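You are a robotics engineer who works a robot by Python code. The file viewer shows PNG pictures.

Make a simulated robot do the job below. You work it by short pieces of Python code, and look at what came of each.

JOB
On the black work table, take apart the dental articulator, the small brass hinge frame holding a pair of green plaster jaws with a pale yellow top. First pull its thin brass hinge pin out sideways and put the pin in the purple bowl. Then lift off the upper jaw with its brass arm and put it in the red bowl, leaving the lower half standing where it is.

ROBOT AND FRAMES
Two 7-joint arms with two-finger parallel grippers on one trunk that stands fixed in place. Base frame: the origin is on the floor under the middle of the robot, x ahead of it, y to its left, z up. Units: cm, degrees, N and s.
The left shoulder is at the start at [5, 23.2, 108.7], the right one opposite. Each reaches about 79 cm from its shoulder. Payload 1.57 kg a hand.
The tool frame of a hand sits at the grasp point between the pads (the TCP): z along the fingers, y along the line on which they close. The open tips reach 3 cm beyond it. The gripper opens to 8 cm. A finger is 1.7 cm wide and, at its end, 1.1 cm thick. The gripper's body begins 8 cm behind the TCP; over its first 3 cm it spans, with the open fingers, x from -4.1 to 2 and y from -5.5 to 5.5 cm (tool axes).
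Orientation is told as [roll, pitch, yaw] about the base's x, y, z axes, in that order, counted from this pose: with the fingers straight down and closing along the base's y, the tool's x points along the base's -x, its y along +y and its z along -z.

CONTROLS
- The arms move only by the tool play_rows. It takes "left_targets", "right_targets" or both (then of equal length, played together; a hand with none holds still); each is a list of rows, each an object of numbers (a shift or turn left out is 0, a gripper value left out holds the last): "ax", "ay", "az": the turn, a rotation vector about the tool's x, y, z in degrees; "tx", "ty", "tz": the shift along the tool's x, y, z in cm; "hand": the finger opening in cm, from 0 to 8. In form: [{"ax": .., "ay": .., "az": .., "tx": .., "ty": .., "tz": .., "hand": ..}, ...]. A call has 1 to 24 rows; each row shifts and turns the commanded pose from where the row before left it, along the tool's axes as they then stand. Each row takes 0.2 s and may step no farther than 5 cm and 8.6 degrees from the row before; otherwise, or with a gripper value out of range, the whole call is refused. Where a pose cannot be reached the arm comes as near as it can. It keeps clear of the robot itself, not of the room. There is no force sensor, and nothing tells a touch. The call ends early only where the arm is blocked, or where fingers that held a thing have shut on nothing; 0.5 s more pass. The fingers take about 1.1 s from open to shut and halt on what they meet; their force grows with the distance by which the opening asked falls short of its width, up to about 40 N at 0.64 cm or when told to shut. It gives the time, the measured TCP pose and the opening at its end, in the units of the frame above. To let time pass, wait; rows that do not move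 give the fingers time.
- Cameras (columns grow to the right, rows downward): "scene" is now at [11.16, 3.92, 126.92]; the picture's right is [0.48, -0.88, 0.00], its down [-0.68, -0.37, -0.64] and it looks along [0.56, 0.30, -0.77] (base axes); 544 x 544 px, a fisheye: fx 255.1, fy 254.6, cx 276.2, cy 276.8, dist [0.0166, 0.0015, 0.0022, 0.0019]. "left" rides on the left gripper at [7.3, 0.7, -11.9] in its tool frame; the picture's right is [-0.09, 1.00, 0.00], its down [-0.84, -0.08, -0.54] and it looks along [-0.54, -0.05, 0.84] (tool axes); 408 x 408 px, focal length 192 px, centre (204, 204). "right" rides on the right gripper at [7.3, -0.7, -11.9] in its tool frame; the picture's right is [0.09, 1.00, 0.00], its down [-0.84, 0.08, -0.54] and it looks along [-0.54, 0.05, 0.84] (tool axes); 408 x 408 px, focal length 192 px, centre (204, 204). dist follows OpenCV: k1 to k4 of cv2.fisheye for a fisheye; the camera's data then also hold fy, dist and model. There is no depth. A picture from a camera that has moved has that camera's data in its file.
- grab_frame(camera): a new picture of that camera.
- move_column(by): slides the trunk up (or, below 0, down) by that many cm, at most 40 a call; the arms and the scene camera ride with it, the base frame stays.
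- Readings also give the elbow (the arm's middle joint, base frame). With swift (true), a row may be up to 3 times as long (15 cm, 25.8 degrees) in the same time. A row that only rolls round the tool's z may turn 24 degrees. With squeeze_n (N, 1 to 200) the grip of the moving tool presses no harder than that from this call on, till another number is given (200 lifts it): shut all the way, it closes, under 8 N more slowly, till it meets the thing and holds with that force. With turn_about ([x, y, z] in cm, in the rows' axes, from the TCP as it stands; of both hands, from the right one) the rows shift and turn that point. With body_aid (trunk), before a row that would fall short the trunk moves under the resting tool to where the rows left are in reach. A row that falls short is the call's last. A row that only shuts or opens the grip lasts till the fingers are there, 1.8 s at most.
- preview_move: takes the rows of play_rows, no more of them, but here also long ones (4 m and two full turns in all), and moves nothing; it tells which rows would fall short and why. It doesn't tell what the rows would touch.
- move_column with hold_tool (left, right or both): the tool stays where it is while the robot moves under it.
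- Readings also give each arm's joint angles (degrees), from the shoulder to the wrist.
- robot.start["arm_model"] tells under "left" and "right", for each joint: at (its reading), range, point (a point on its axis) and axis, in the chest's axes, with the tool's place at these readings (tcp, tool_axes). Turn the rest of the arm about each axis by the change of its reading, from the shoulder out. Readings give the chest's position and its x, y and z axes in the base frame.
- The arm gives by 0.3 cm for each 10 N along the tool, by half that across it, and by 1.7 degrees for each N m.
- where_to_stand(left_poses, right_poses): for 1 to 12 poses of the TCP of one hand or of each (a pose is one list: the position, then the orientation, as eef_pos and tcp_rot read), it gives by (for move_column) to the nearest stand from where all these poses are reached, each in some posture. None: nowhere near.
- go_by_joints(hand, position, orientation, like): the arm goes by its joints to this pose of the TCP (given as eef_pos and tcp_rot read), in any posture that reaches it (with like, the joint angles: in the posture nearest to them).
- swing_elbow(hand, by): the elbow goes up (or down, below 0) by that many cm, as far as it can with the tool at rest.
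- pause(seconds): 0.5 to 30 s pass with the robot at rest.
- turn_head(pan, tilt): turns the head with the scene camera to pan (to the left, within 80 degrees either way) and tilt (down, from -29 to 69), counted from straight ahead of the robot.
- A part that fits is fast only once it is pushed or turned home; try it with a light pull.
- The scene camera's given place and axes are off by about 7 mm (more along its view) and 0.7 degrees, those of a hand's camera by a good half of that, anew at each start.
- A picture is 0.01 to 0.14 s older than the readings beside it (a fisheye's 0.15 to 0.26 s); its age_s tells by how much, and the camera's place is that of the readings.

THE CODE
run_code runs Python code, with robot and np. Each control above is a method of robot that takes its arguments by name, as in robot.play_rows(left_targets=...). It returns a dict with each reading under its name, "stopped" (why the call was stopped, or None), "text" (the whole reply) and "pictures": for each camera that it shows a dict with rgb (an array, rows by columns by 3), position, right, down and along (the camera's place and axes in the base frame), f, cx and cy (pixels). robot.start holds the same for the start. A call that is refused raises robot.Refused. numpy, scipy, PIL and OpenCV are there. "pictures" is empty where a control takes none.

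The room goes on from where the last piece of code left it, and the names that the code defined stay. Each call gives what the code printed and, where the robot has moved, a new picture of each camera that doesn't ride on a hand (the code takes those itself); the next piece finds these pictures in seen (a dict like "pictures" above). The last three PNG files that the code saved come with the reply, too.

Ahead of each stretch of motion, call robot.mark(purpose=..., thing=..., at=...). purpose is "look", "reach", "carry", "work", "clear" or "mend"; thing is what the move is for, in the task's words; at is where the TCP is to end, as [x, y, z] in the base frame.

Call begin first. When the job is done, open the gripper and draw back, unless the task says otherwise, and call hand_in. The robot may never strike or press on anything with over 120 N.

Request:
begin()

```text
The code runs in /workdir/runs/start0.
t: 0.0
left_eef_pos: [34.93, 36.92, 113.31]
left_tcp_rot: [0.0, 0.0, 0.2]
left_width: 8.0
left_joint angles: [-6.1, 127.4, 28.1, 96.3, 130.2, -102.1, 22.4]
left_elbow: [8.72, 45.85, 126.99]
right_eef_pos: [41.04, 0.45, 113.86]
right_tcp_rot: [0.0, 0.0, 0.1]
right_width: 8.0
right_joint angles: [116.3, 3.8, -74.0, 67.2, -70.6, 115.2, -108.4]
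right_elbow: [31.05, -22.96, 122.11]
trunk travel left (down, up): [-25.5, 18.7]
chest position: [0.14, -0.02, 108.71]
chest axes: [[1.0, 0.0, 0.0], [0.0, 1.0, 0.0], [0.0, 0.0, 1.0]]
head pan, tilt: [28.7, 50.6]
at 0 s; pictures: scene
```

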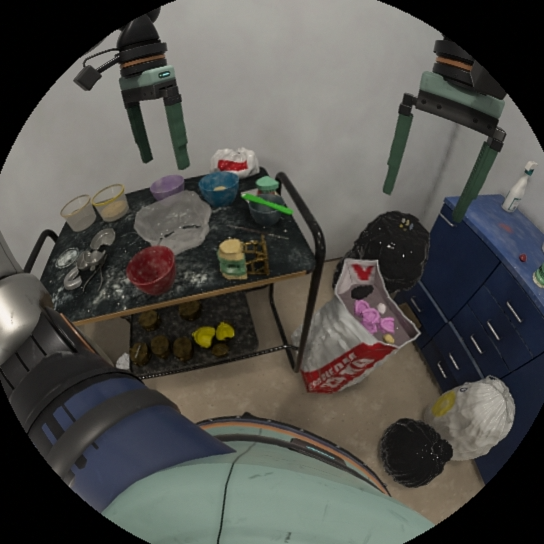

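```python
import numpy as np, cv2
from PIL import Image
print(robot.start.keys())
print(robot.start['arm_model'])
p=robot.start['pictures']['scene']
print({k:v for k,v in p.items() if k!='rgb'})
def save(img,name,box=None,scale=1):
    im=Image.fromarray(img)
    if box: im=im.crop(box)
    im=im.resize((int(im.width*scale),int(im.height*scale)),Image.BICUBIC)
    im.save(name)
save(p['rgb'],'a.png',(20,130,340,340),4)
l=robot.grab_frame(camera='left'); r=robot.grab_frame(camera='right')
print(l['text'])
save(l['pictures']['left']['rgb'],'l.png',None,2.5)
save(r['pictures']['right']['rgb'],'r.png',None,2.5)
```

```text
dict_keys(['stopped', 'text', 't', 'left_eef_pos', 'left_tcp_rot', 'left_width', 'left_joint angles', 'left_elbow', 'right_eef_pos', 'right_tcp_rot', 'right_width', 'right_joint angles', 'right_elbow', 'trunk travel left (down, up)', 'chest position', 'chest axes', 'head pan, tilt', 'pictures', 'arm_model'])
{'left': {'at': [-6.14, 127.42, 28.13, 96.3, 130.18, -102.1, 22.43], 'range': [[-66.0, 170.0], [-23.0, 147.0], [-147.0, 147.0], [2.0, 144.0], [-164.0, 164.0], [-115.0, 115.0], [-172.0, 172.0]], 'point': [[5.0, 16.77, 0.0], [5.0, 23.21, 0.0], [5.57, 30.23, 5.34], [8.75, 46.03, 18.35], [17.32, 44.15, 21.52], [34.85, 36.94, 25.59], [34.85, 36.94, 20.09]], 'axis': [[0.0, -1.0, 0.0], [0.9943, 0.0, -0.1069], [-0.065, -0.7942, -0.6041], [0.3938, 0.5358, -0.7468], [-0.9042, 0.3719, -0.21], [-0.3803, -0.9248, -0.0003], [-0.0005, -0.0001, 1.0]], 'slides': [False, False, False, False, False, False, False], 'tcp': [34.86, 36.94, 4.59], 'tool_axes': [[-1.0, -0.0014, -0.0005], [-0.0014, 1.0, 0.0001], [0.0005, 0.0001, -1.0]]}, 'right': {'at': [116.28, 3.77, -73.96, 67.21, -70.6, 115.16, -108.43], 'range': [[-66.0, 170.0], [-23.0, 147.0], [-147.0, 147.0], [2.0, 144.0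], [-164.0, 164.0], [-115.0, 115.0], [-172.0, 172.0]], 'point': [[5.0, -16.77, 0.0], [5.0, -23.21, 0.0], [12.9, -23.79, 3.9], [31.22, -23.23, 13.56], [35.53, -16.26, 18.04], [41.07, 0.38, 26.29], [41.07, 0.38, 20.79]], 'axis': [[0.0, -1.0, 0.0], [0.4428, 0.0, -0.8966], [0.8947, -0.0658, 0.4418], [-0.4419, -0.2756, 0.8537], [0.2861, 0.8586, 0.4253], [-0.9487, 0.3161, 0.0], [0.0, 0.0001, -1.0]], 'slides': [False, False, False, False, False, False, False], 'tcp': [41.07, 0.38, 5.29], 'tool_axes': [[-1.0, -0.0001, 0.0], [-0.0001, 1.0, 0.0001], [0.0, 0.0001, -1.0]]}}
{'position': array([ 11.16,   3.92, 126.92]), 'right': array([ 0.4797, -0.8774,  0.    ]), 'down': array([-0.6778, -0.3706, -0.635 ]), 'along': array([ 0.5572,  0.3046, -0.7725]), 'f': 255.1, 'cx': 276.2, 'cy': 276.8, 'fy': 254.6, 'dist': array([0.0166, 0.0015, 0.0022, 0.0019]), 'model': 'fisheye', 'age_s': 0.243}
taken
at 0 s; pictures: a.png, l.png, r.png
```

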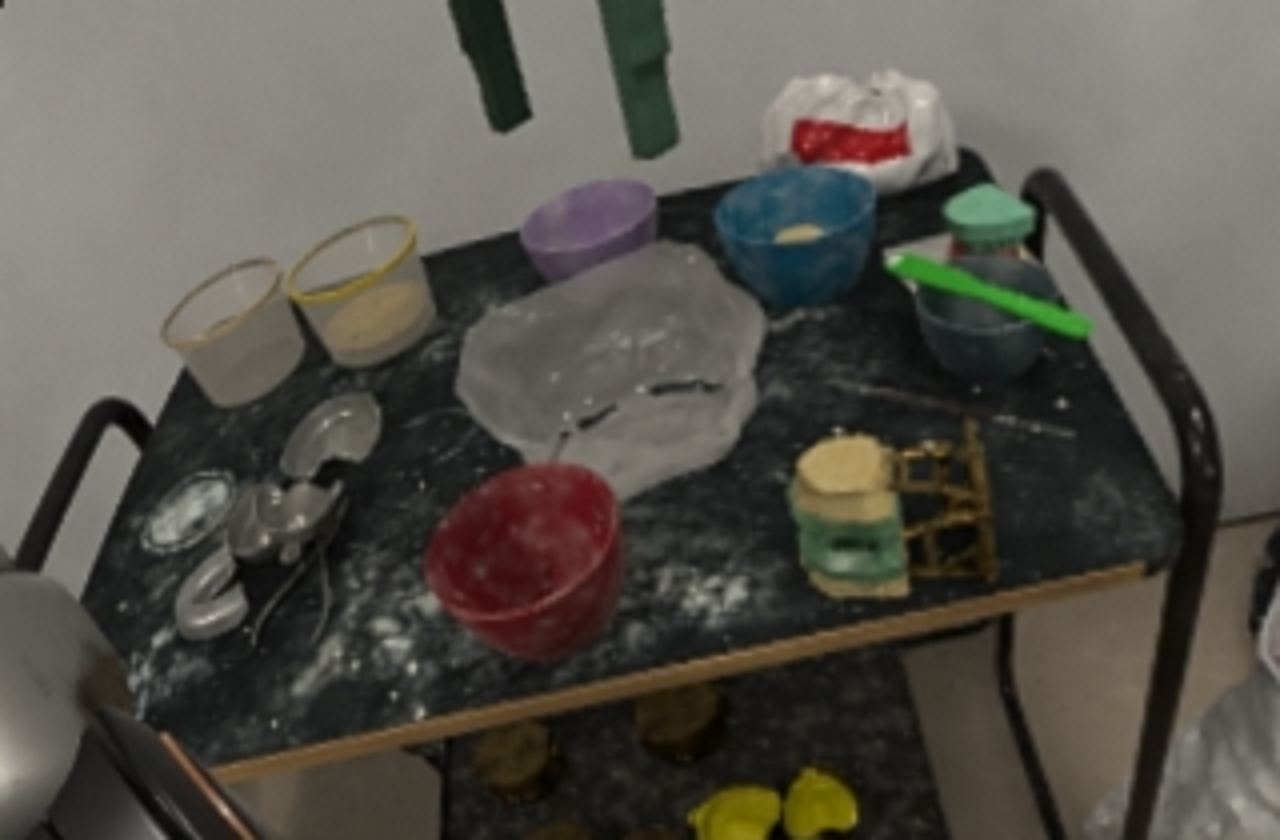

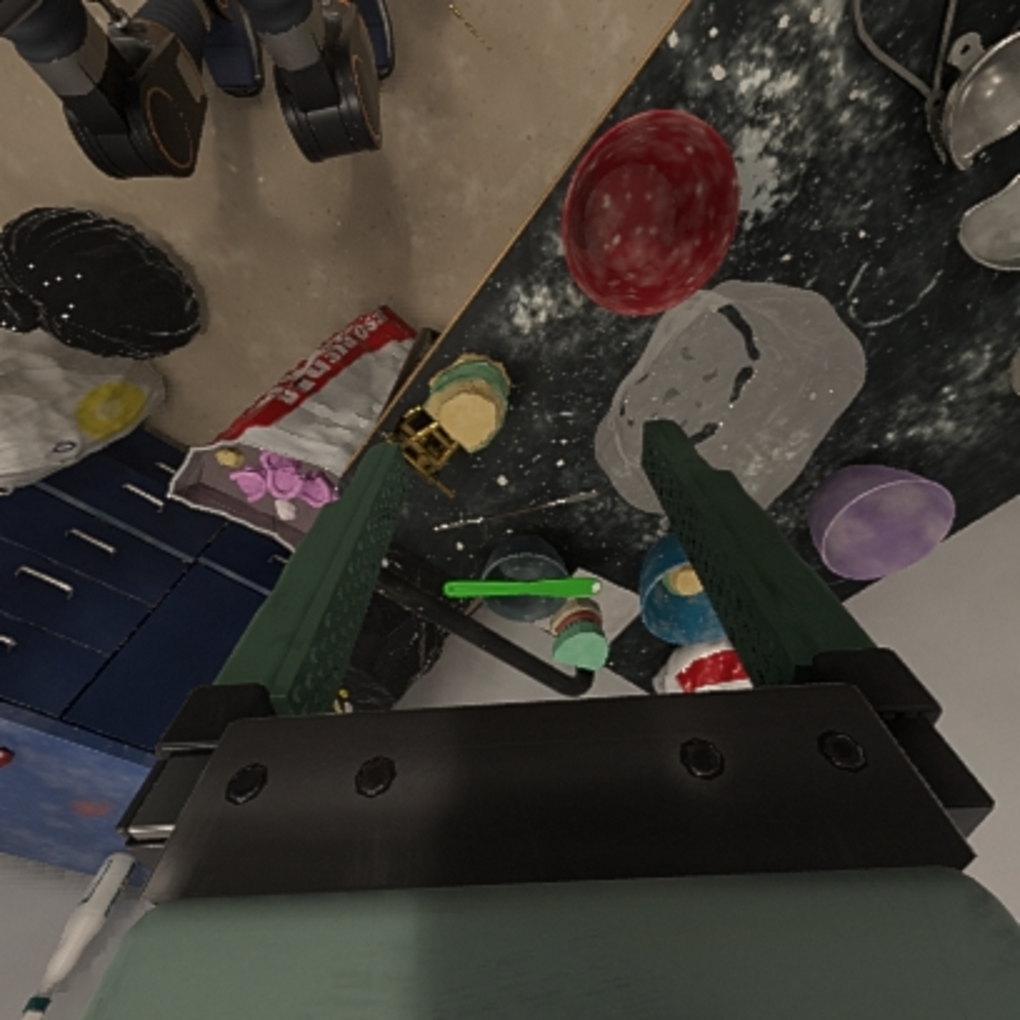

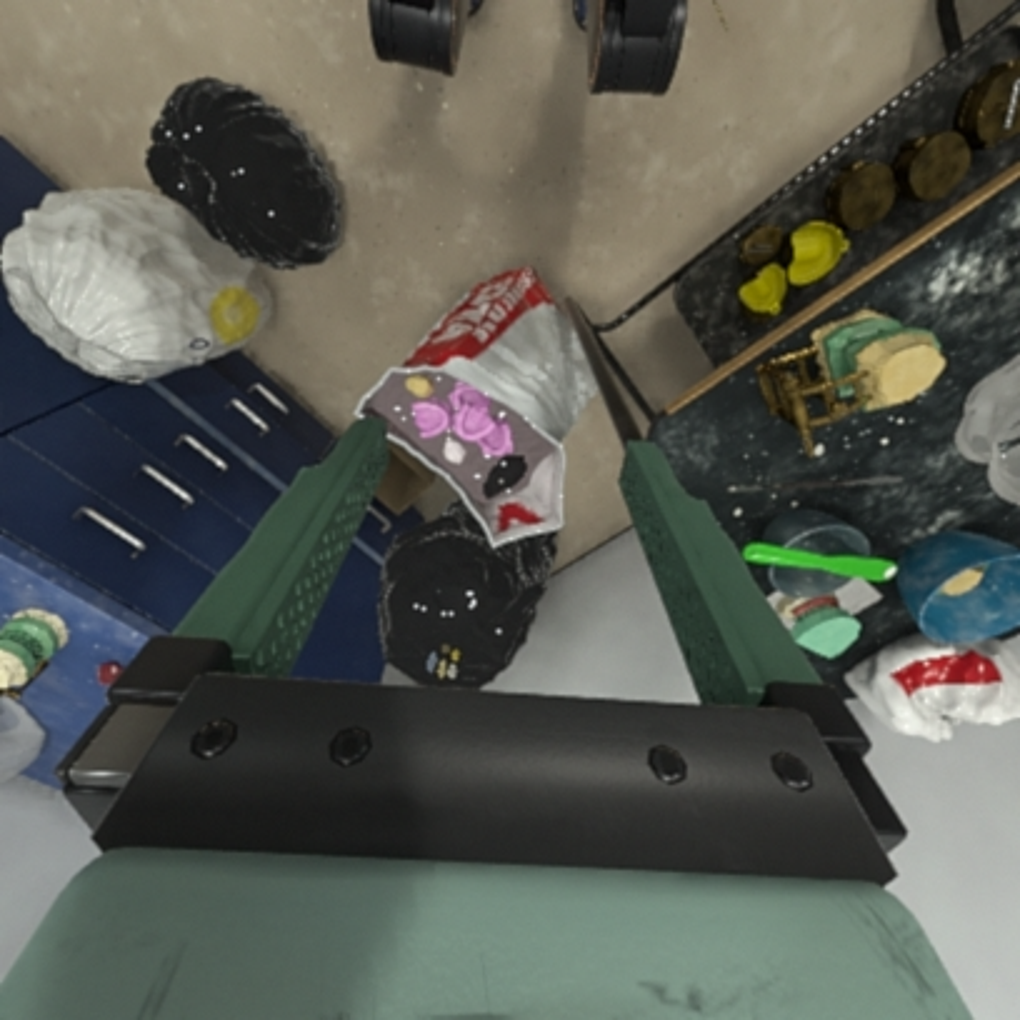

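```python
from scipy.spatial.transform import Rotation as Rot
S0=p; L0=l['pictures']['left']; R0=r['pictures']['right']
def ray(c,u,v):
    if c.get('model')=='fisheye':
        x=(u-c['cx'])/c['f']; y=(v-c['cy'])/c['fy']; td=np.hypot(x,y); th=td; k=c['dist']
        for _ in range(20): th=td/(1+k[0]*th**2+k[1]*th**4+k[2]*th**6+k[3]*th**8)
        d=np.array([np.sin(th)*x/td,np.sin(th)*y/td,np.cos(th)])
    else:
        d=np.array([(u-c['cx'])/c['f'],(v-c['cy'])/c['f'],1.0])
    w=d[0]*np.array(c['right'])+d[1]*np.array(c['down'])+d[2]*np.array(c['along'])
    return np.array(c['position'],float),w/np.linalg.norm(w)
def proj(c,P):
    d=np.array(P,float)-c['position']; x,y,z=d@c['right'],d@c['down'],d@c['along']
    if c.get('model')=='fisheye':
        rr=np.hypot(x,y); th=np.arctan2(rr,z); k=c['dist']; td=th*(1+k[0]*th**2+k[1]*th**4+k[2]*th**6+k[3]*th**8)
        return np.array([c['cx']+c['f']*td*x/rr,c['cy']+c['fy']*td*y/rr])
    return np.array([c['cx']+c['f']*x/z,c['cy']+c['f']*y/z])
def tri(obs):
    A=np.zeros((3,3));b=np.zeros(3)
    for c,u,v in obs:
        o,d=ray(c,u,v); M=np.eye(3)-np.outer(d,d); A+=M; b+=M@o
    P=np.linalg.solve(A,b)
    return P.round(2),[ (proj(c,P)-[u,v]).round(1).tolist() for c,u,v in obs]
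def atz(c,u,v,z):
    o,d=ray(c,u,v); return (o+d*(z-o[2])/d[2]).round(2)
from PIL import ImageDraw
def zoom(c,box,name,scale=None,pts=None,gamma=0.75,step=10):
    img=c['rgb'] if isinstance(c,dict) else c
    img=(255*(np.clip(img,0,255)/255.)**gamma).astype(np.uint8)
    x0,y0,x1,y1=box
    if scale is None: scale=int(1000/max(x1-x0,y1-y0))
    im=Image.fromarray(img).crop(box).resize(((x1-x0)*scale,(y1-y0)*scale),Image.BICUBIC)
    d=ImageDraw.Draw(im)
    for x in range((x0//step+1)*step,x1,step):
        X=(x-x0+0.5)*scale; d.line([(X,0),(X,8)],fill=(0,255,255)); d.text((X-8,10),str(x),fill=(0,255,255))
    for y in range((y0//step+1)*step,y1,step):
        Y=(y-y0+0.5)*scale; d.line([(0,Y),(8,Y)],fill=(0,255,255)); d.text((10,Y-5),str(y),fill=(0,255,255))
    if pts is not None:
        for P in pts:
            u,v=proj(c,P); X=(u-x0+0.5)*scale; Y=(v-y0+0.5)*scale
            d.ellipse([X-3,Y-3,X+3,Y+3],outline=(255,0,255))
    im.save(name)
def avg(cam,n=8):
    ps=[robot.grab_frame(camera=cam)['pictures'][cam] for _ in range(n)]
    c=dict(ps[-1]); c['rgb']=np.mean([q['rgb'].astype(float) for q in ps],0); return c
S0=avg('scene');L0=avg('left');R0=avg('right')
zoom(S0,(210,220,280,290),'a.png')
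zoom(L0,(140,130,215,205),'l.png')
zoom(R0,(295,110,385,200),'r.png')
print({k:v for k,v in L0.items() if k!='rgb'})
```

```text
{'position': array([ 27.53,  37.59, 125.23]), 'right': array([9.130e-02, 9.958e-01, 1.000e-04]), 'down': array([ 0.8367, -0.0769,  0.5422]), 'along': array([ 0.54  , -0.0494, -0.8402]), 'f': 192.1, 'cx': 204.0, 'cy': 204.0, 'age_s': 0.04}
at 0 s; pictures: a.png, l.png, r.png
```

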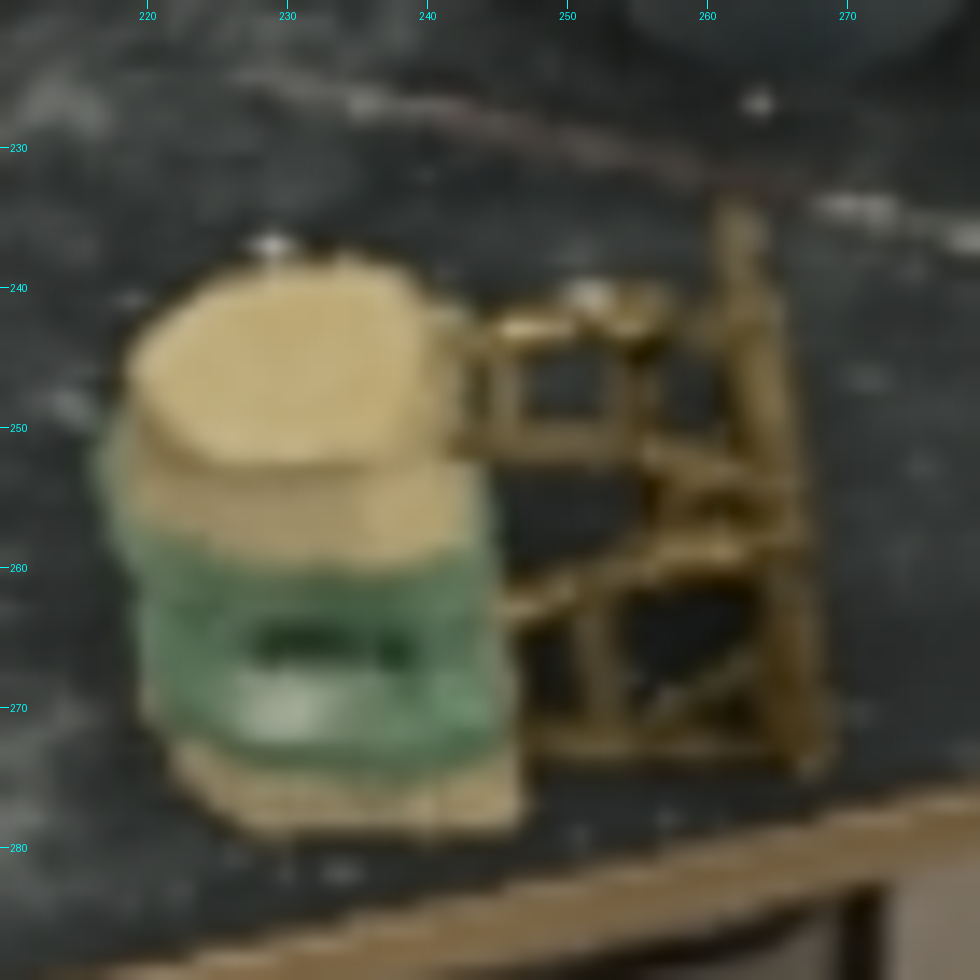

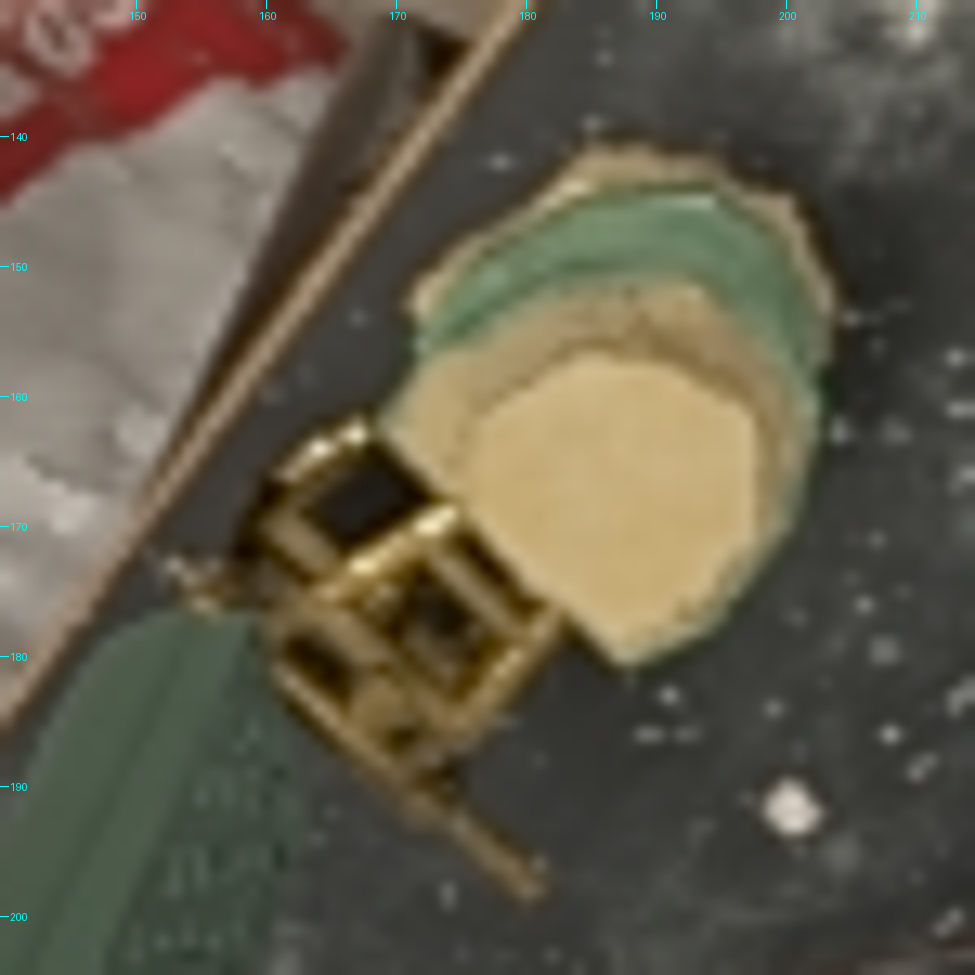

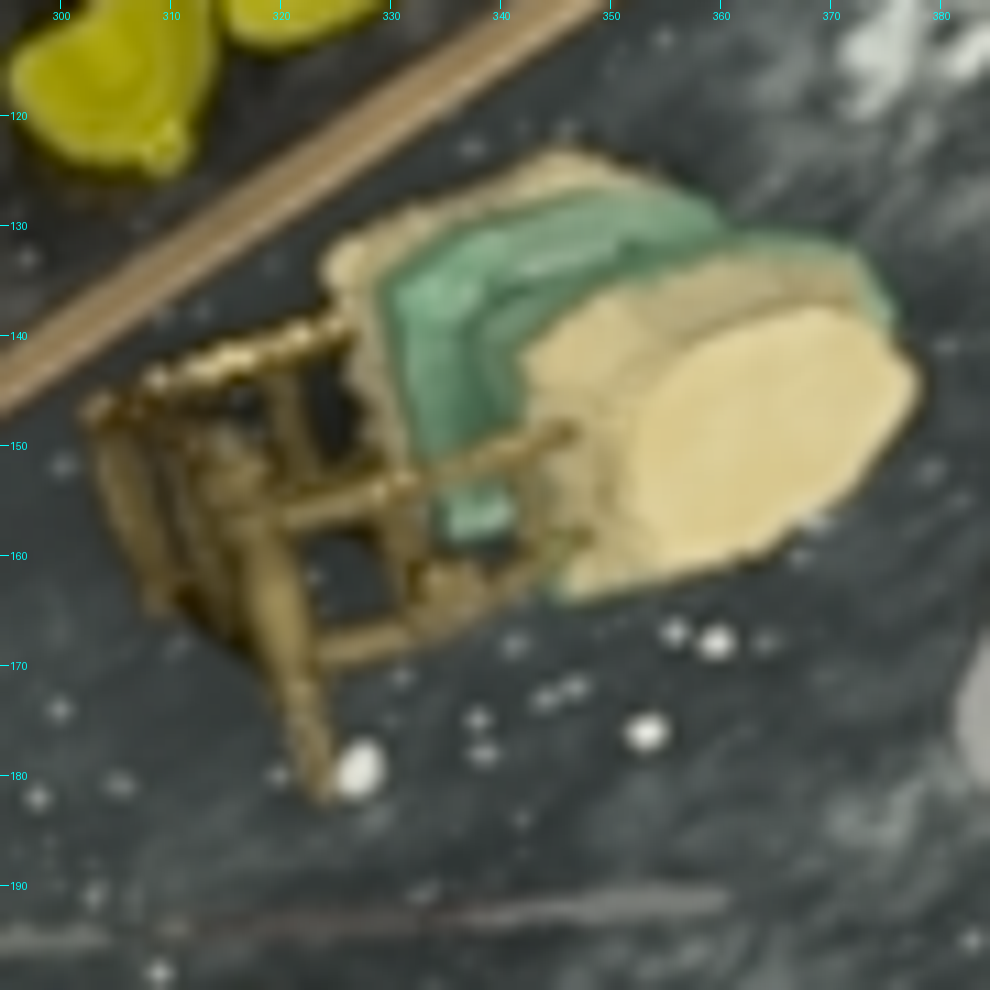

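```python
print('pin far',tri([(S0,262,234),(L0,181,198),(R0,323.6,182)]))
print('blob',tri([(S0,251.5,240.5),(L0,200.5,191.5),(R0,327.2,179.5)]))
print('top ctr',tri([(S0,230,245.5),(L0,186.5,167.5),(R0,364,148.5)]))
print('near',tri([(L0,152.5,173),(R0,314,149)]))
print('base corner',tri([(S0,246.5,278.5),(L0,171,152.5),(R0,324,132)]))
zoom(S0,(110,140,310,320),'a.png',step=20)
zoom(L0,(150,20,400,290),'l.png',step=20)
zoom(R0,(230,60,408,300),'r.png',step=20)
```

```text
pin far (array([51.21, 29.76, 85.25]), [[0.2, 1.3], [-0.2, 0.8], [1.1, 0.4]])
blob (array([52.74, 34.28, 79.91]), [[0.1, 1.1], [-0.2, 0.6], [0.9, 0.5]])
top ctr (array([42.25, 32.61, 87.84]), [[0.4, 0.6], [-0.1, -0.2], [0.8, 0.6]])
near (array([44.  , 24.35, 84.85]), [[-0.1, -0.3], [-0.0, 0.4]])
base corner (array([41.3 , 28.35, 79.67]), [[0.5, 0.5], [-0.1, -0.4], [0.7, 0.6]])
at 0 s; pictures: a.png, l.png, r.png
```

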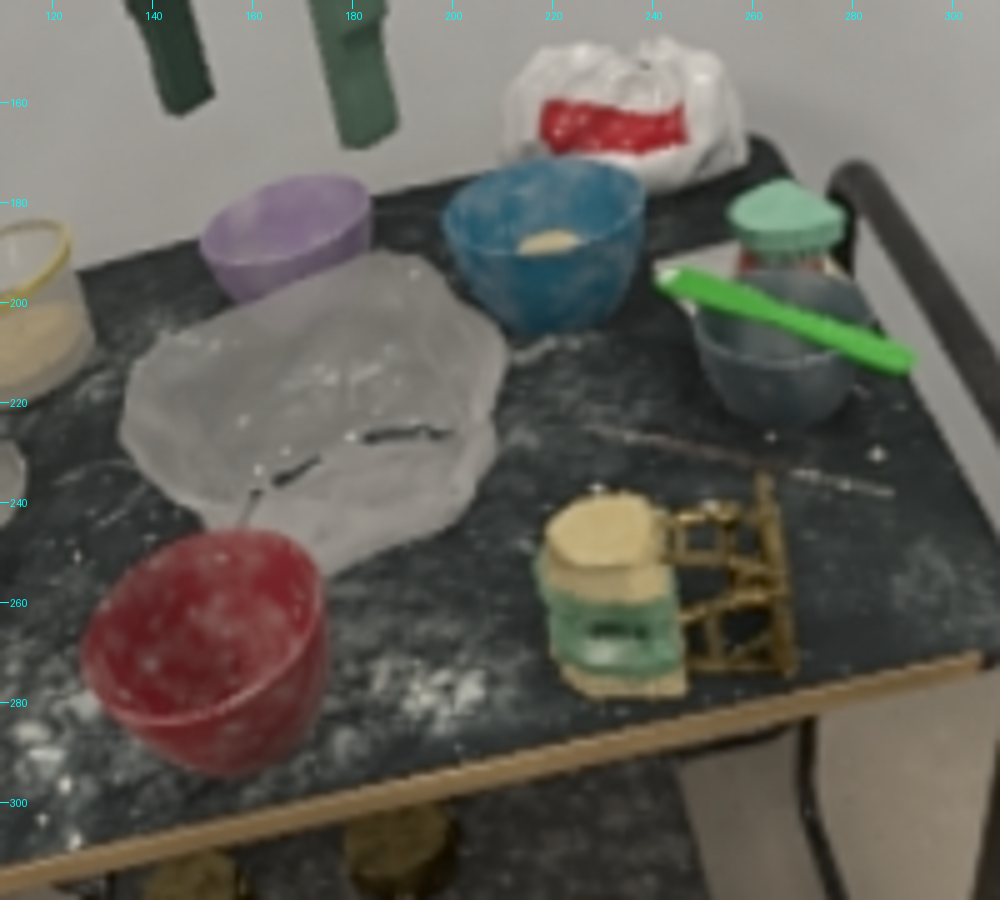

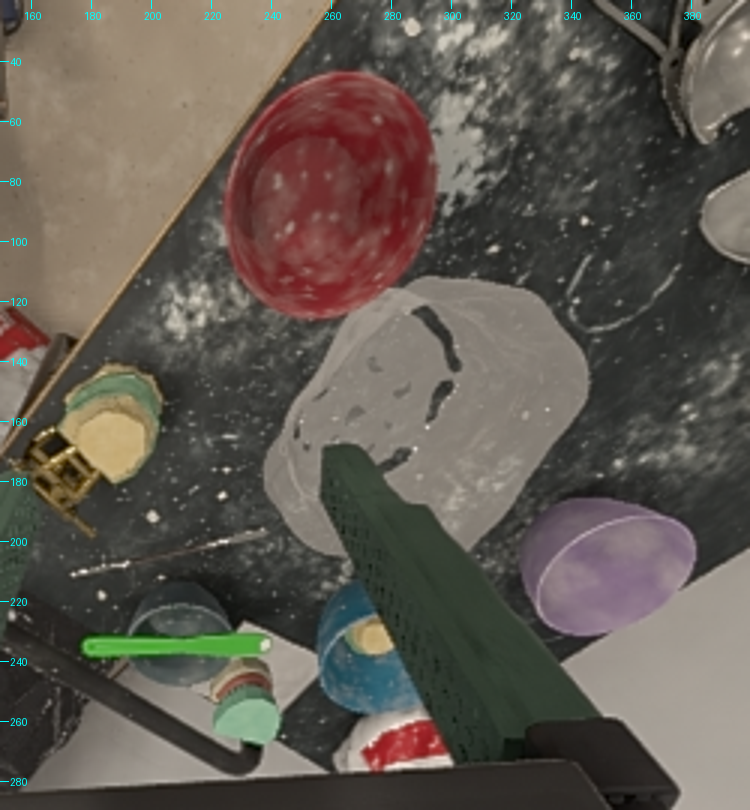

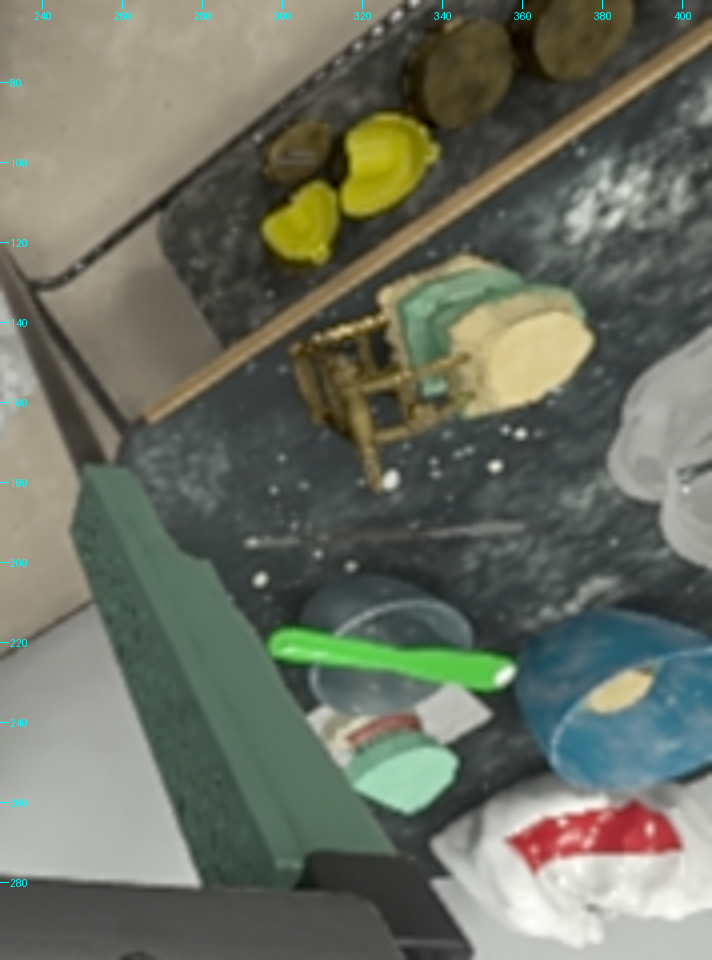

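```python
from scipy.optimize import least_squares
def fit_circle(obs,x0):
    def res(x):
        out=[]
        for c,pts in obs:
            for u,v in pts:
                o,d=ray(c,u,v); P=o+d*(x[2]-o[2])/d[2]
                out.append(np.hypot(P[0]-x[0],P[1]-x[1])-x[3])
        return out
    s=least_squares(res,x0); return s.x.round(2),np.round(s.fun,2)
print('red',fit_circle([(S0,[(126.5,270),(134,256),(146,248),(160,245.3),(170,250),(174,260),(168,272),(156,281),(142,284),(131,279)]),(L0,[(264,43.5),(285,52),(295,77),(288,103),(272,120),(254,125.5),(234,116),(224.5,92),(229,68),(243,50)])],[32,48,86,6]))
print('purple',fit_circle([(S0,[(150,188),(157,180),(167,175.5),(178,175),(183.5,179),(178,186),(167,191),(156,192.5)]),(L0,[(329,215),(336,202),(350,193.5),(368,191),(380,199),(378,214),(365,226),(347,231),(333,226)])],[60,65,85,5]))
print('spatula tip',tri([(S0,242,195),(L0,238,234.5),(R0,356,227)]), tri([(S0,292,211.5),(L0,177,235),(R0,297,221)]))
print('handle far',tri([(S0,280,174),(L0,231,275)]))
print('blue',tri([(S0,219,188),(L0,274,231),(R0,385,232)]))
R_0=np.diag([-1.,1,-1])
def Rof(rpy): return Rot.from_euler('xyz',rpy,degrees=True).as_matrix()@R_0
def rpyof(R): return Rot.from_matrix(R@R_0.T).as_euler('xyz',degrees=True)
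print(robot.where_to_stand(left_poses=[[50.5,29.2,96,0,0,37],[50.5,29.2,87,0,0,37],[57,34,87,0,0,37],[56,65,92,0,0,37],[42.3,32.6,87,0,0,-53],[31,47,88,0,0,-53]])['text'])
print(robot.where_to_stand(left_poses=[[50.5,29.2,96,0,0,37],[50.5,29.2,87,0,0,37],[57,34,87,0,0,37],[56,65,92,0,0,37],[42.3,32.6,87,0,0,127],[31,47,88,0,0,127]])['text'])
```

```text
red (array([29.43, 46.81, 87.28,  5.94]), array([ 0.25,  0.17,  0.07,  0.01, -0.26, -0.02,  0.07,  0.16,  0.09,
       -0.12, -0.19, -0.2 , -0.1 , -0.05,  0.05,  0.12, -0.03, -0.06,
        0.01,  0.02]))
purple (array([57.08, 70.65, 88.02,  5.84]), array([-0.11, -0.19,  0.16,  0.01,  0.18,  0.02, -0.09, -0.02, -0.11,
        0.29,  0.19, -0.  , -0.15,  0.07,  0.24, -0.05, -0.43]))
spatula tip (array([63.  , 43.52, 86.22]), [[0.7, 0.7], [0.0, -0.5], [1.2, 1.0]]) (array([62.35, 27.01, 86.04]), [[0.2, 1.1], [-0.1, 1.0], [0.8, 0.1]])
handle far (array([82.36, 41.48, 84.8 ]), [[-0.3, 0.5], [-0.1, 0.7]])
blue (array([64.39, 53.62, 85.11]), [[0.6, 1.4], [0.3, 1.6], [1.6, -0.2]])
by: None
by: None
at 0 s; pictures: scene
```

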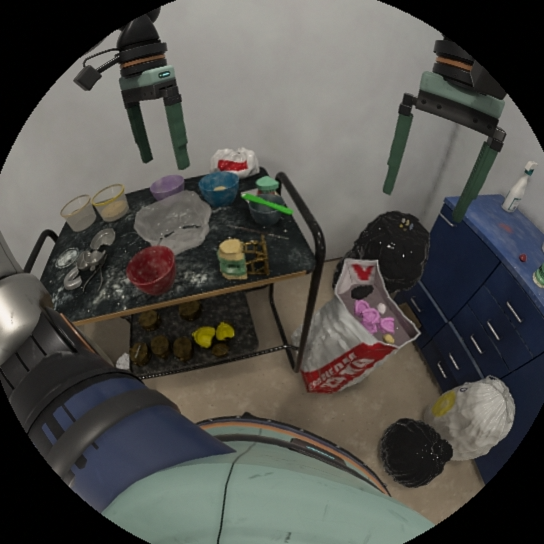

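```python
for ps in [[50.5,29.2,96,0,0,37],[50.5,29.2,87,0,0,37],[57,34,87,0,0,37],[59,35.5,87,0,0,37],[57,70.6,92,0,-40,42],[57,70.6,92,0,-50,42],[58,71.6,88,0,-50,42],[42.3,32.6,87,0,0,-53],[29.4,47,86,0,0,-53],[42.3,32.6,87,0,0,127],[29.4,47,86,0,0,127]]:
    print(ps,robot.where_to_stand(left_poses=[ps])['text'], Rof(ps[3:])[:,2].round(2))
state={}
def upd(res):
    state.update({k:v for k,v in res.items() if k not in('pictures',)}); return res
upd(robot.start)
def cur(h): return np.array(state[h+'_eef_pos'],float),Rof(state[h+'_tcp_rot'])
from scipy.spatial.transform import Slerp
def rows_from(poses,start):
    P,R=start; rows=[]
    for q in poses:
        P2,R2=np.array(q[0],float),q[1]
        t=R.T@(P2-P); a=Rot.from_matrix(R.T@R2).as_rotvec(degrees=True)
        row=dict(tx=t[0],ty=t[1],tz=t[2],ax=a[0],ay=a[1],az=a[2]); row={k:float(round(v,4)) for k,v in row.items()}
        if len(q)>2 and q[2] is not None: row['hand']=float(round(q[2],3))
        rows.append(row); P,R=P2,R2
    return rows
def line(start,P2,R2,n,w0=None,w1=None,ease=True):
    P,R=start; rv=Rot.from_matrix(R.T@R2).as_rotvec(); out=[]
    for i in range(1,n+1):
        s=i/n
        if ease: s=0.5*s+0.5*(3*s*s-2*s**3)
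        out.append((P+(np.array(P2)-P)*s,R@Rot.from_rotvec(rv*s).as_matrix(),None if w1 is None else w0+(w1-w0)*s))
    return out
rows=rows_from(line(cur('left'),[50.3,29.1,93],Rof([0,0,37]),9,8,4),cur('left'))
print(robot.preview_move(left_targets=rows)['text'])
```

```text
[50.5, 29.2, 96, 0, 0, 37] by: 0.0 [ 0.  0. -1.]
[50.5, 29.2, 87, 0, 0, 37] by: 0.0 [ 0.  0. -1.]
[57, 34, 87, 0, 0, 37] by: 0.0 [ 0.  0. -1.]
[59, 35.5, 87, 0, 0, 37] by: None [ 0.  0. -1.]
[57, 70.6, 92, 0, -40, 42] by: None [ 0.48  0.43 -0.77]
[57, 70.6, 92, 0, -50, 42] by: 0.0 [ 0.57  0.51 -0.64]
[58, 71.6, 88, 0, -50, 42] by: None [ 0.57  0.51 -0.64]
[42.3, 32.6, 87, 0, 0, -53] by: 0.0 [ 0.  0. -1.]
[29.4, 47, 86, 0, 0, -53] by: 0.0 [ 0.  0. -1.]
[42.3, 32.6, 87, 0, 0, 127] by: 0.0 [ 0.  0. -1.]
[29.4, 47, 86, 0, 0, 127] by: 0.0 [ 0.  0. -1.]
every row is in reach
at 0 s; pictures: scene
```

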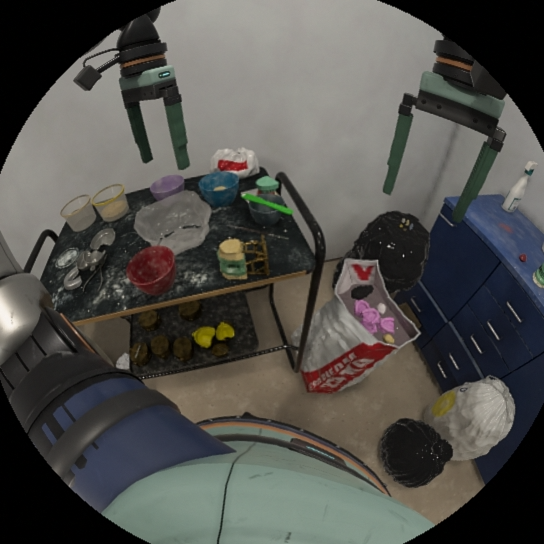

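```python
cmd={}
def play(h,poses,**kw):
    st=cmd.get(h) or cur(h)
    rows=rows_from(poses,st)
    res=upd(robot.play_rows(**{h+'_targets':rows},**kw))
    cmd[h]=(np.array(poses[-1][0],float),poses[-1][1])
    print(res['text'])
    if res['stopped']: print('STOPPED',res['stopped']); cmd[h]=None
    return res
def C(h='left'): return cmd.get(h) or cur(h)
robot.mark(purpose='reach',thing='brass hinge pin',at=[48.6,27.8,93.5])
res=play('left',line(cur('left'),[48.6,27.8,93.5],Rof([0,-15,37]),9,8,4.5))
L1=avg('left'); S1=avg('scene')
zoom(L1,(0,0,408,408),'l.png',step=40)
zoom(L1,(150,70,300,220),'l2.png')
```

```text
t: 2.3
left_eef_pos: [48.56, 27.77, 93.38]
left_tcp_rot: [-0.2, -15.2, 36.8]
left_width: 4.51
left_joint angles: [-47.2, 139.5, 40.9, 102.5, 102.5, -66.0, 85.5]
left_elbow: [23.42, 41.33, 123.45]
right_eef_pos: [41.04, 0.45, 113.87]
right_tcp_rot: [0.0, 0.0, 0.1]
right_width: 8.0
right_joint angles: [116.3, 3.8, -74.0, 67.2, -70.6, 115.2, -108.4]
right_elbow: [31.05, -22.96, 122.11]
left joints allow a turn about the tool's z of: [260.0, -90.0]
trunk travel left (down, up): [-25.5, 18.7]
chest position: [0.13, -0.01, 108.71]
chest axes: [[1.0, 0.0, 0.0001], [0.0, 1.0, -0.0001], [-0.0001, 0.0001, 1.0]]
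head pan, tilt: [28.7, 50.6]
at 2 s; pictures: scene, l.png, l2.png
```

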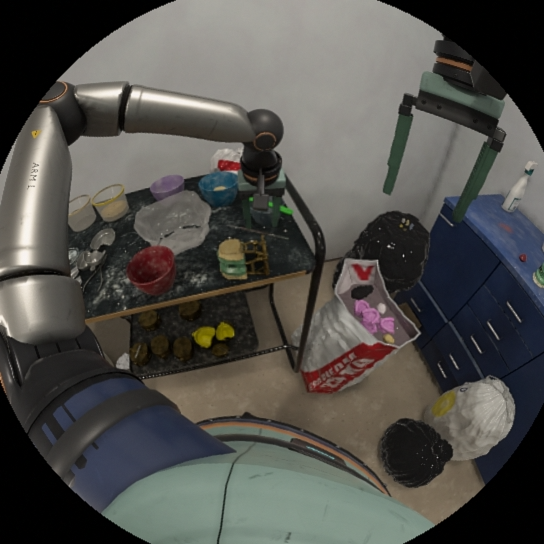

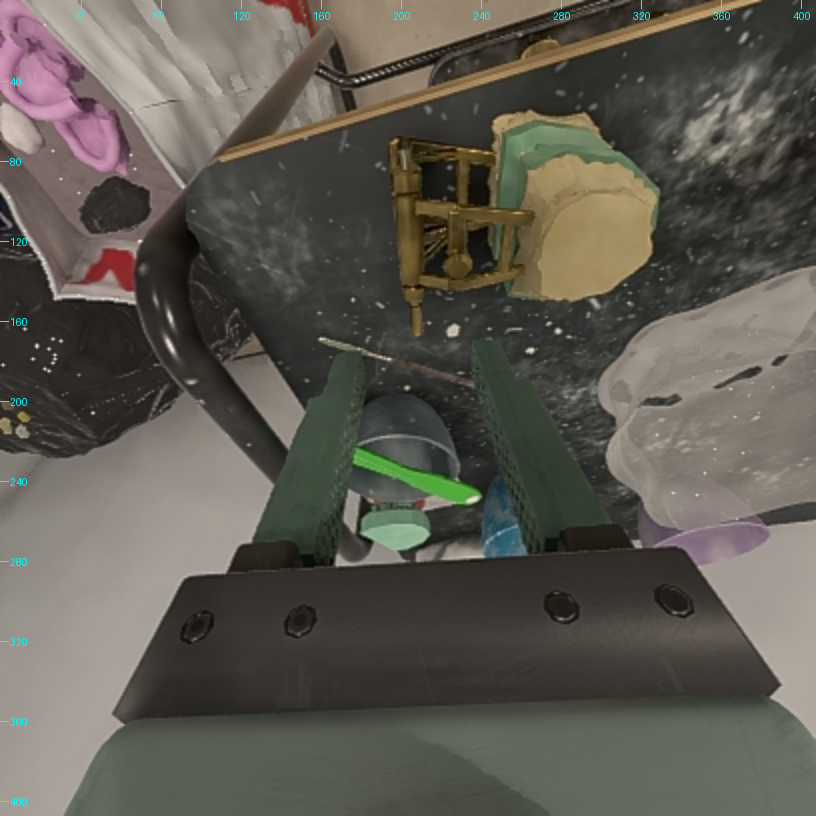

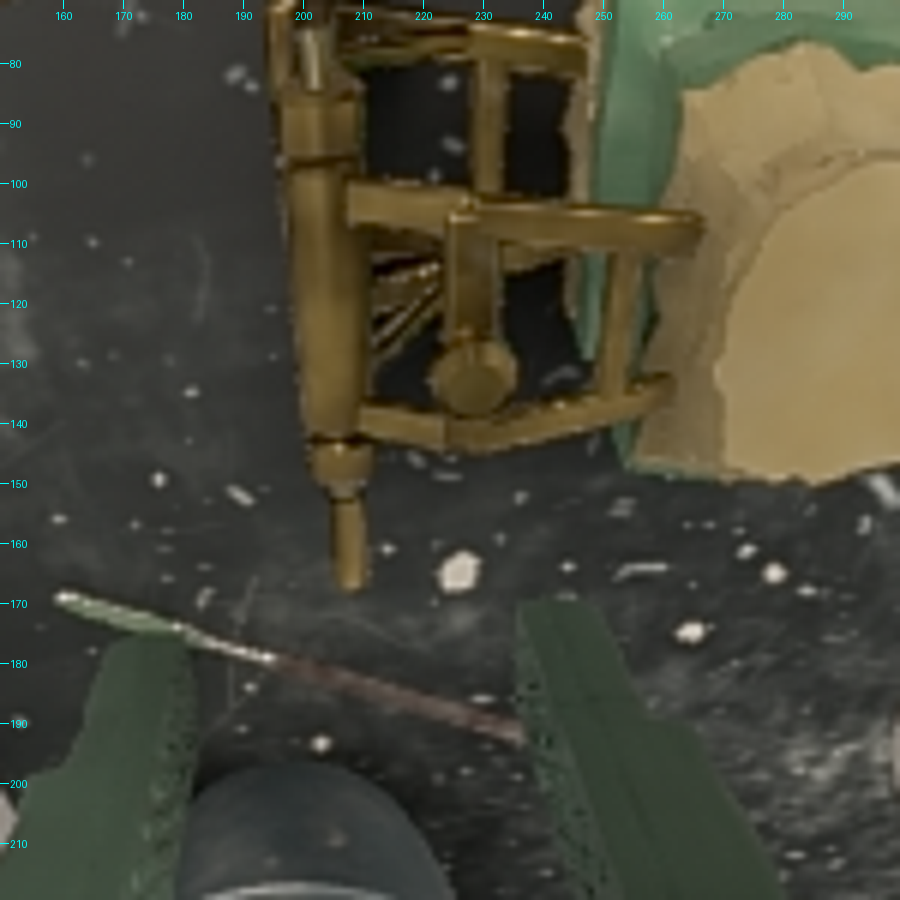

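```python
zoom(L1,(175,60,235,120),'a.png',step=5)
zoom(L1,(180,120,240,180),'b.png',step=5)
zoom(L1,(235,45,345,160),'c.png')
print('pin far',tri([(S0,262,234),(L0,181,198),(R0,323.6,182),(L1,207.8,167.5)]))
print('pin far L only',tri([(L0,181,198),(L1,207.8,167.5)]))
print('blob',tri([(S0,251.5,240.5),(L0,200.5,191.5),(R0,327.2,179.5),(L1,226,164.7)]),tri([(L0,200.5,191.5),(L1,226,164.7)]))
print('near',tri([(L0,152.5,173),(R0,314,149),(L1,201,74.5)]),tri([(L0,152.5,173),(L1,201,74.5)]))
```

```text
pin far (array([51.18, 29.8 , 85.27]), [[-0.0, 1.3], [-0.0, 0.7], [1.4, 0.4], [-1.1, -0.2]])
pin far L only (array([50.97, 29.86, 85.41]), [[0.0, 0.3], [0.3, -0.5]])
blob (array([52.72, 34.28, 79.92]), [[0.0, 1.1], [-0.2, 0.5], [0.9, 0.5], [-0.2, 0.1]]) (array([52.69, 34.34, 79.81]), [[0.0, 0.2], [0.2, -0.3]])
near (array([43.94, 24.46, 84.88]), [[0.3, -0.6], [0.7, 0.2], [-2.6, -0.2]]) (array([43.75, 24.58, 85.56]), [[-0.1, -0.2], [-0.1, 0.8]])
at 2 s; pictures: a.png, b.png, c.png
```

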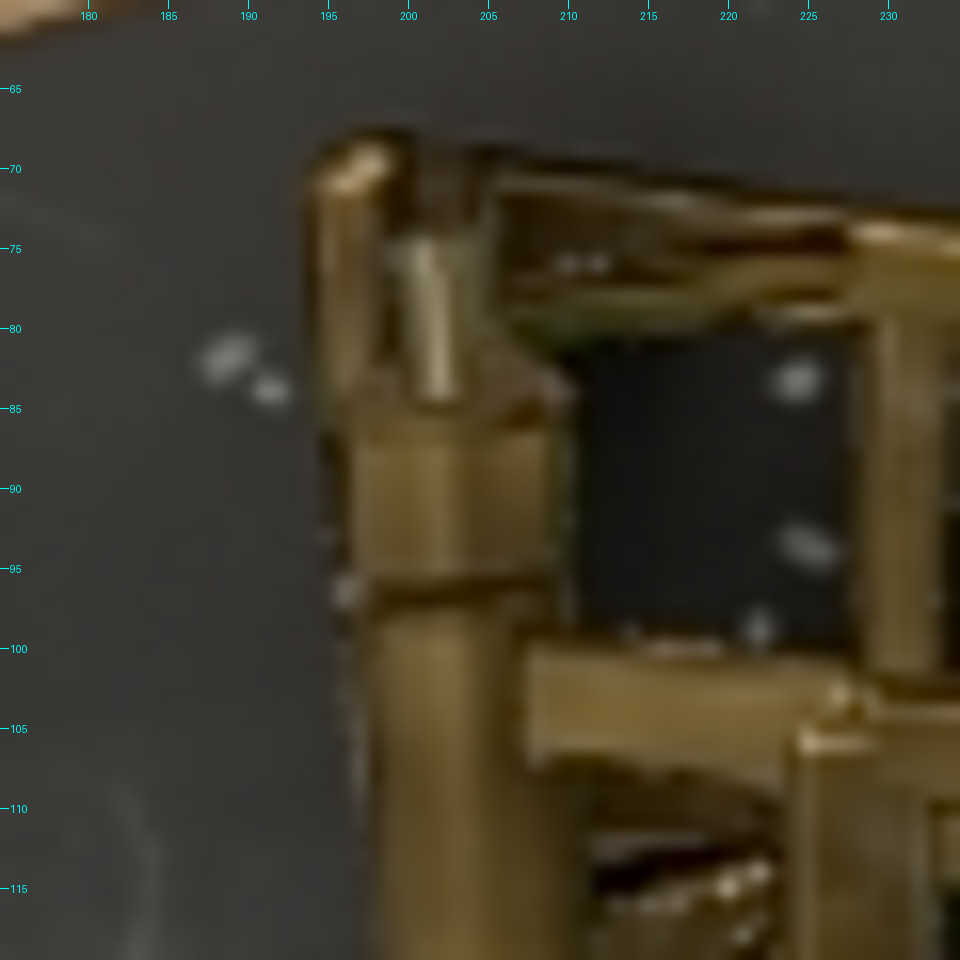

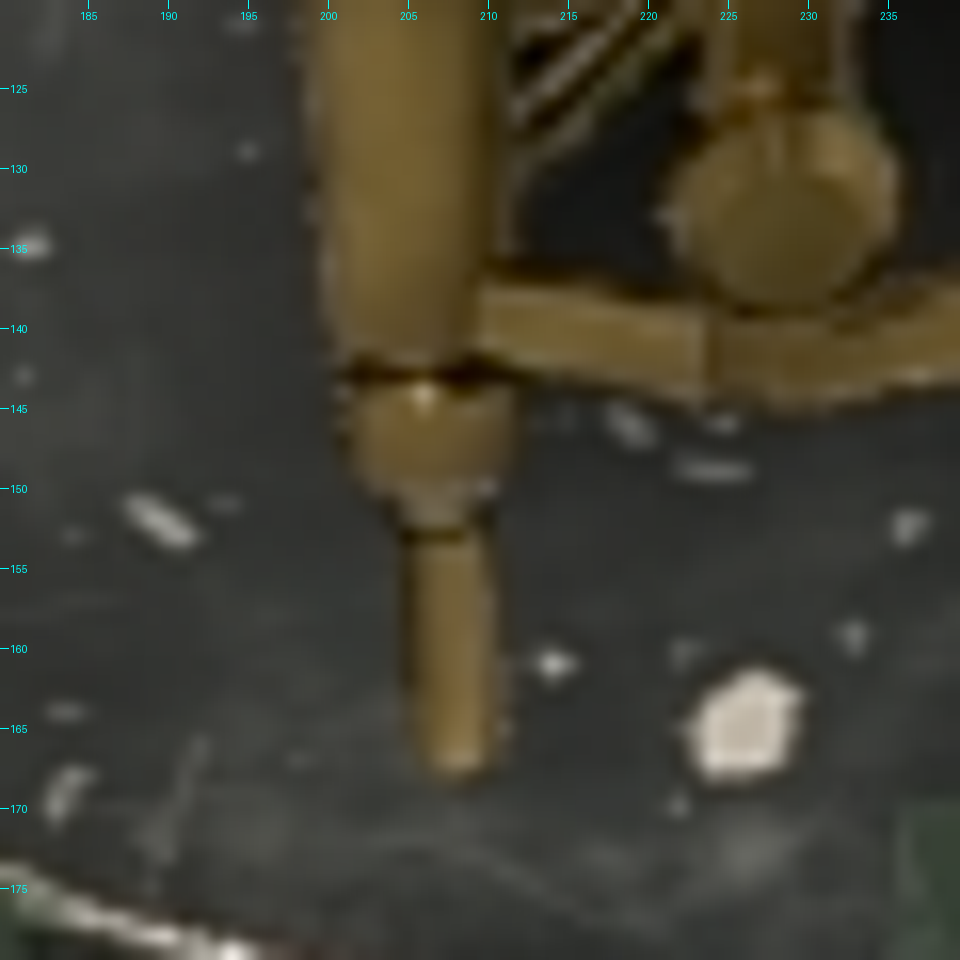

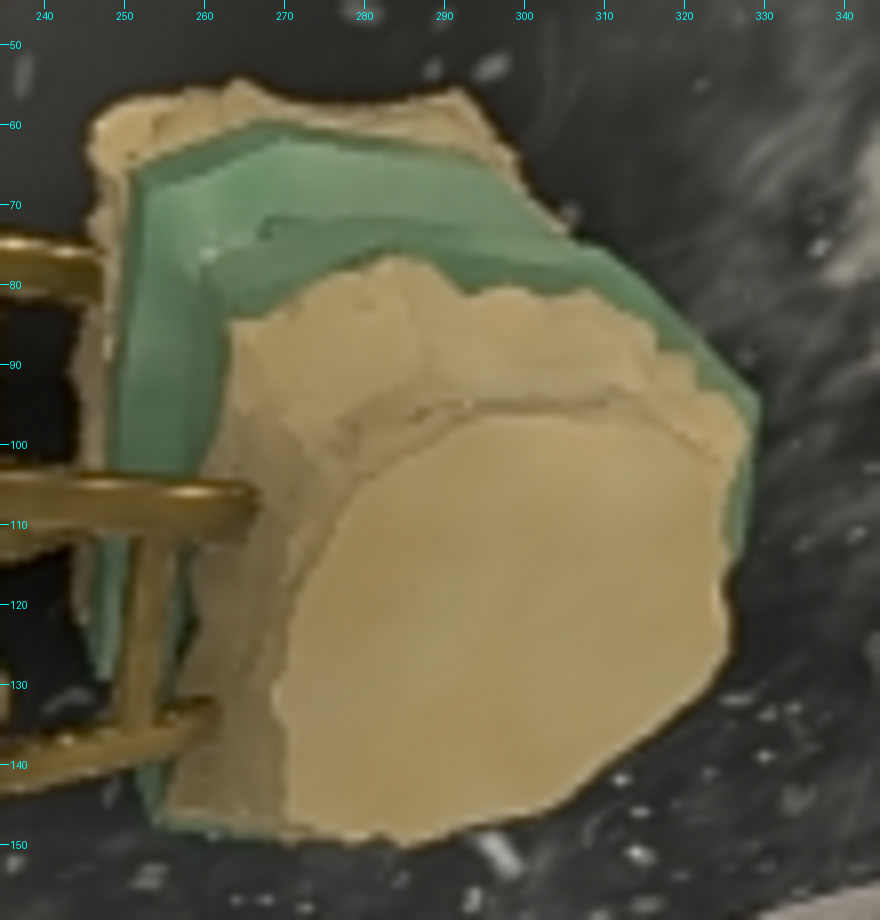

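```python
for nm,uv in dict(near=(201.6,74.5),k0=(202.6,85),k1=(203.3,97),k2=(206.2,142.5),h0=(207,152.5),h1=(208.1,167.5)).items(): print(nm,atz(L1,*uv,85.35))
a=atz(L1,201.8,74.5,85.35);b=atz(L1,208.1,167.5,85.35);print(np.degrees(np.arctan2(*(b-a)[1::-1])),np.linalg.norm(b-a))
a=atz(L0,152.5,173,85.35);b=atz(L0,181,198,85.35);print(np.degrees(np.arctan2(*(b-a)[1::-1])),np.linalg.norm(b-a))
P,R=cur('left')
pts=[P+R@np.array([x,y,3]) for x in(-.85,.85) for y in(-2.25,2.25,-3.35,3.35)]
zoom(L1,(150,140,270,230),'a.png',pts=pts,step=5)
zoom(S1,(225,180,305,280),'b.png',pts=pts,step=5)
R1=avg('right')
zoom(R1,(288,110,408,290),'c.png',pts=pts)
```

```text
near [43.72 24.62 85.35]
k0 [44.3  25.07 85.35]
k1 [45.04 25.59 85.35]
k2 [48.53 28.07 85.35]
h0 [49.48 28.77 85.35]
h1 [51.07 29.92 85.35]
35.655328097900316 9.058035107019624
37.18114372599527 8.83613037477379
at 2 s; pictures: a.png, b.png, c.png
```

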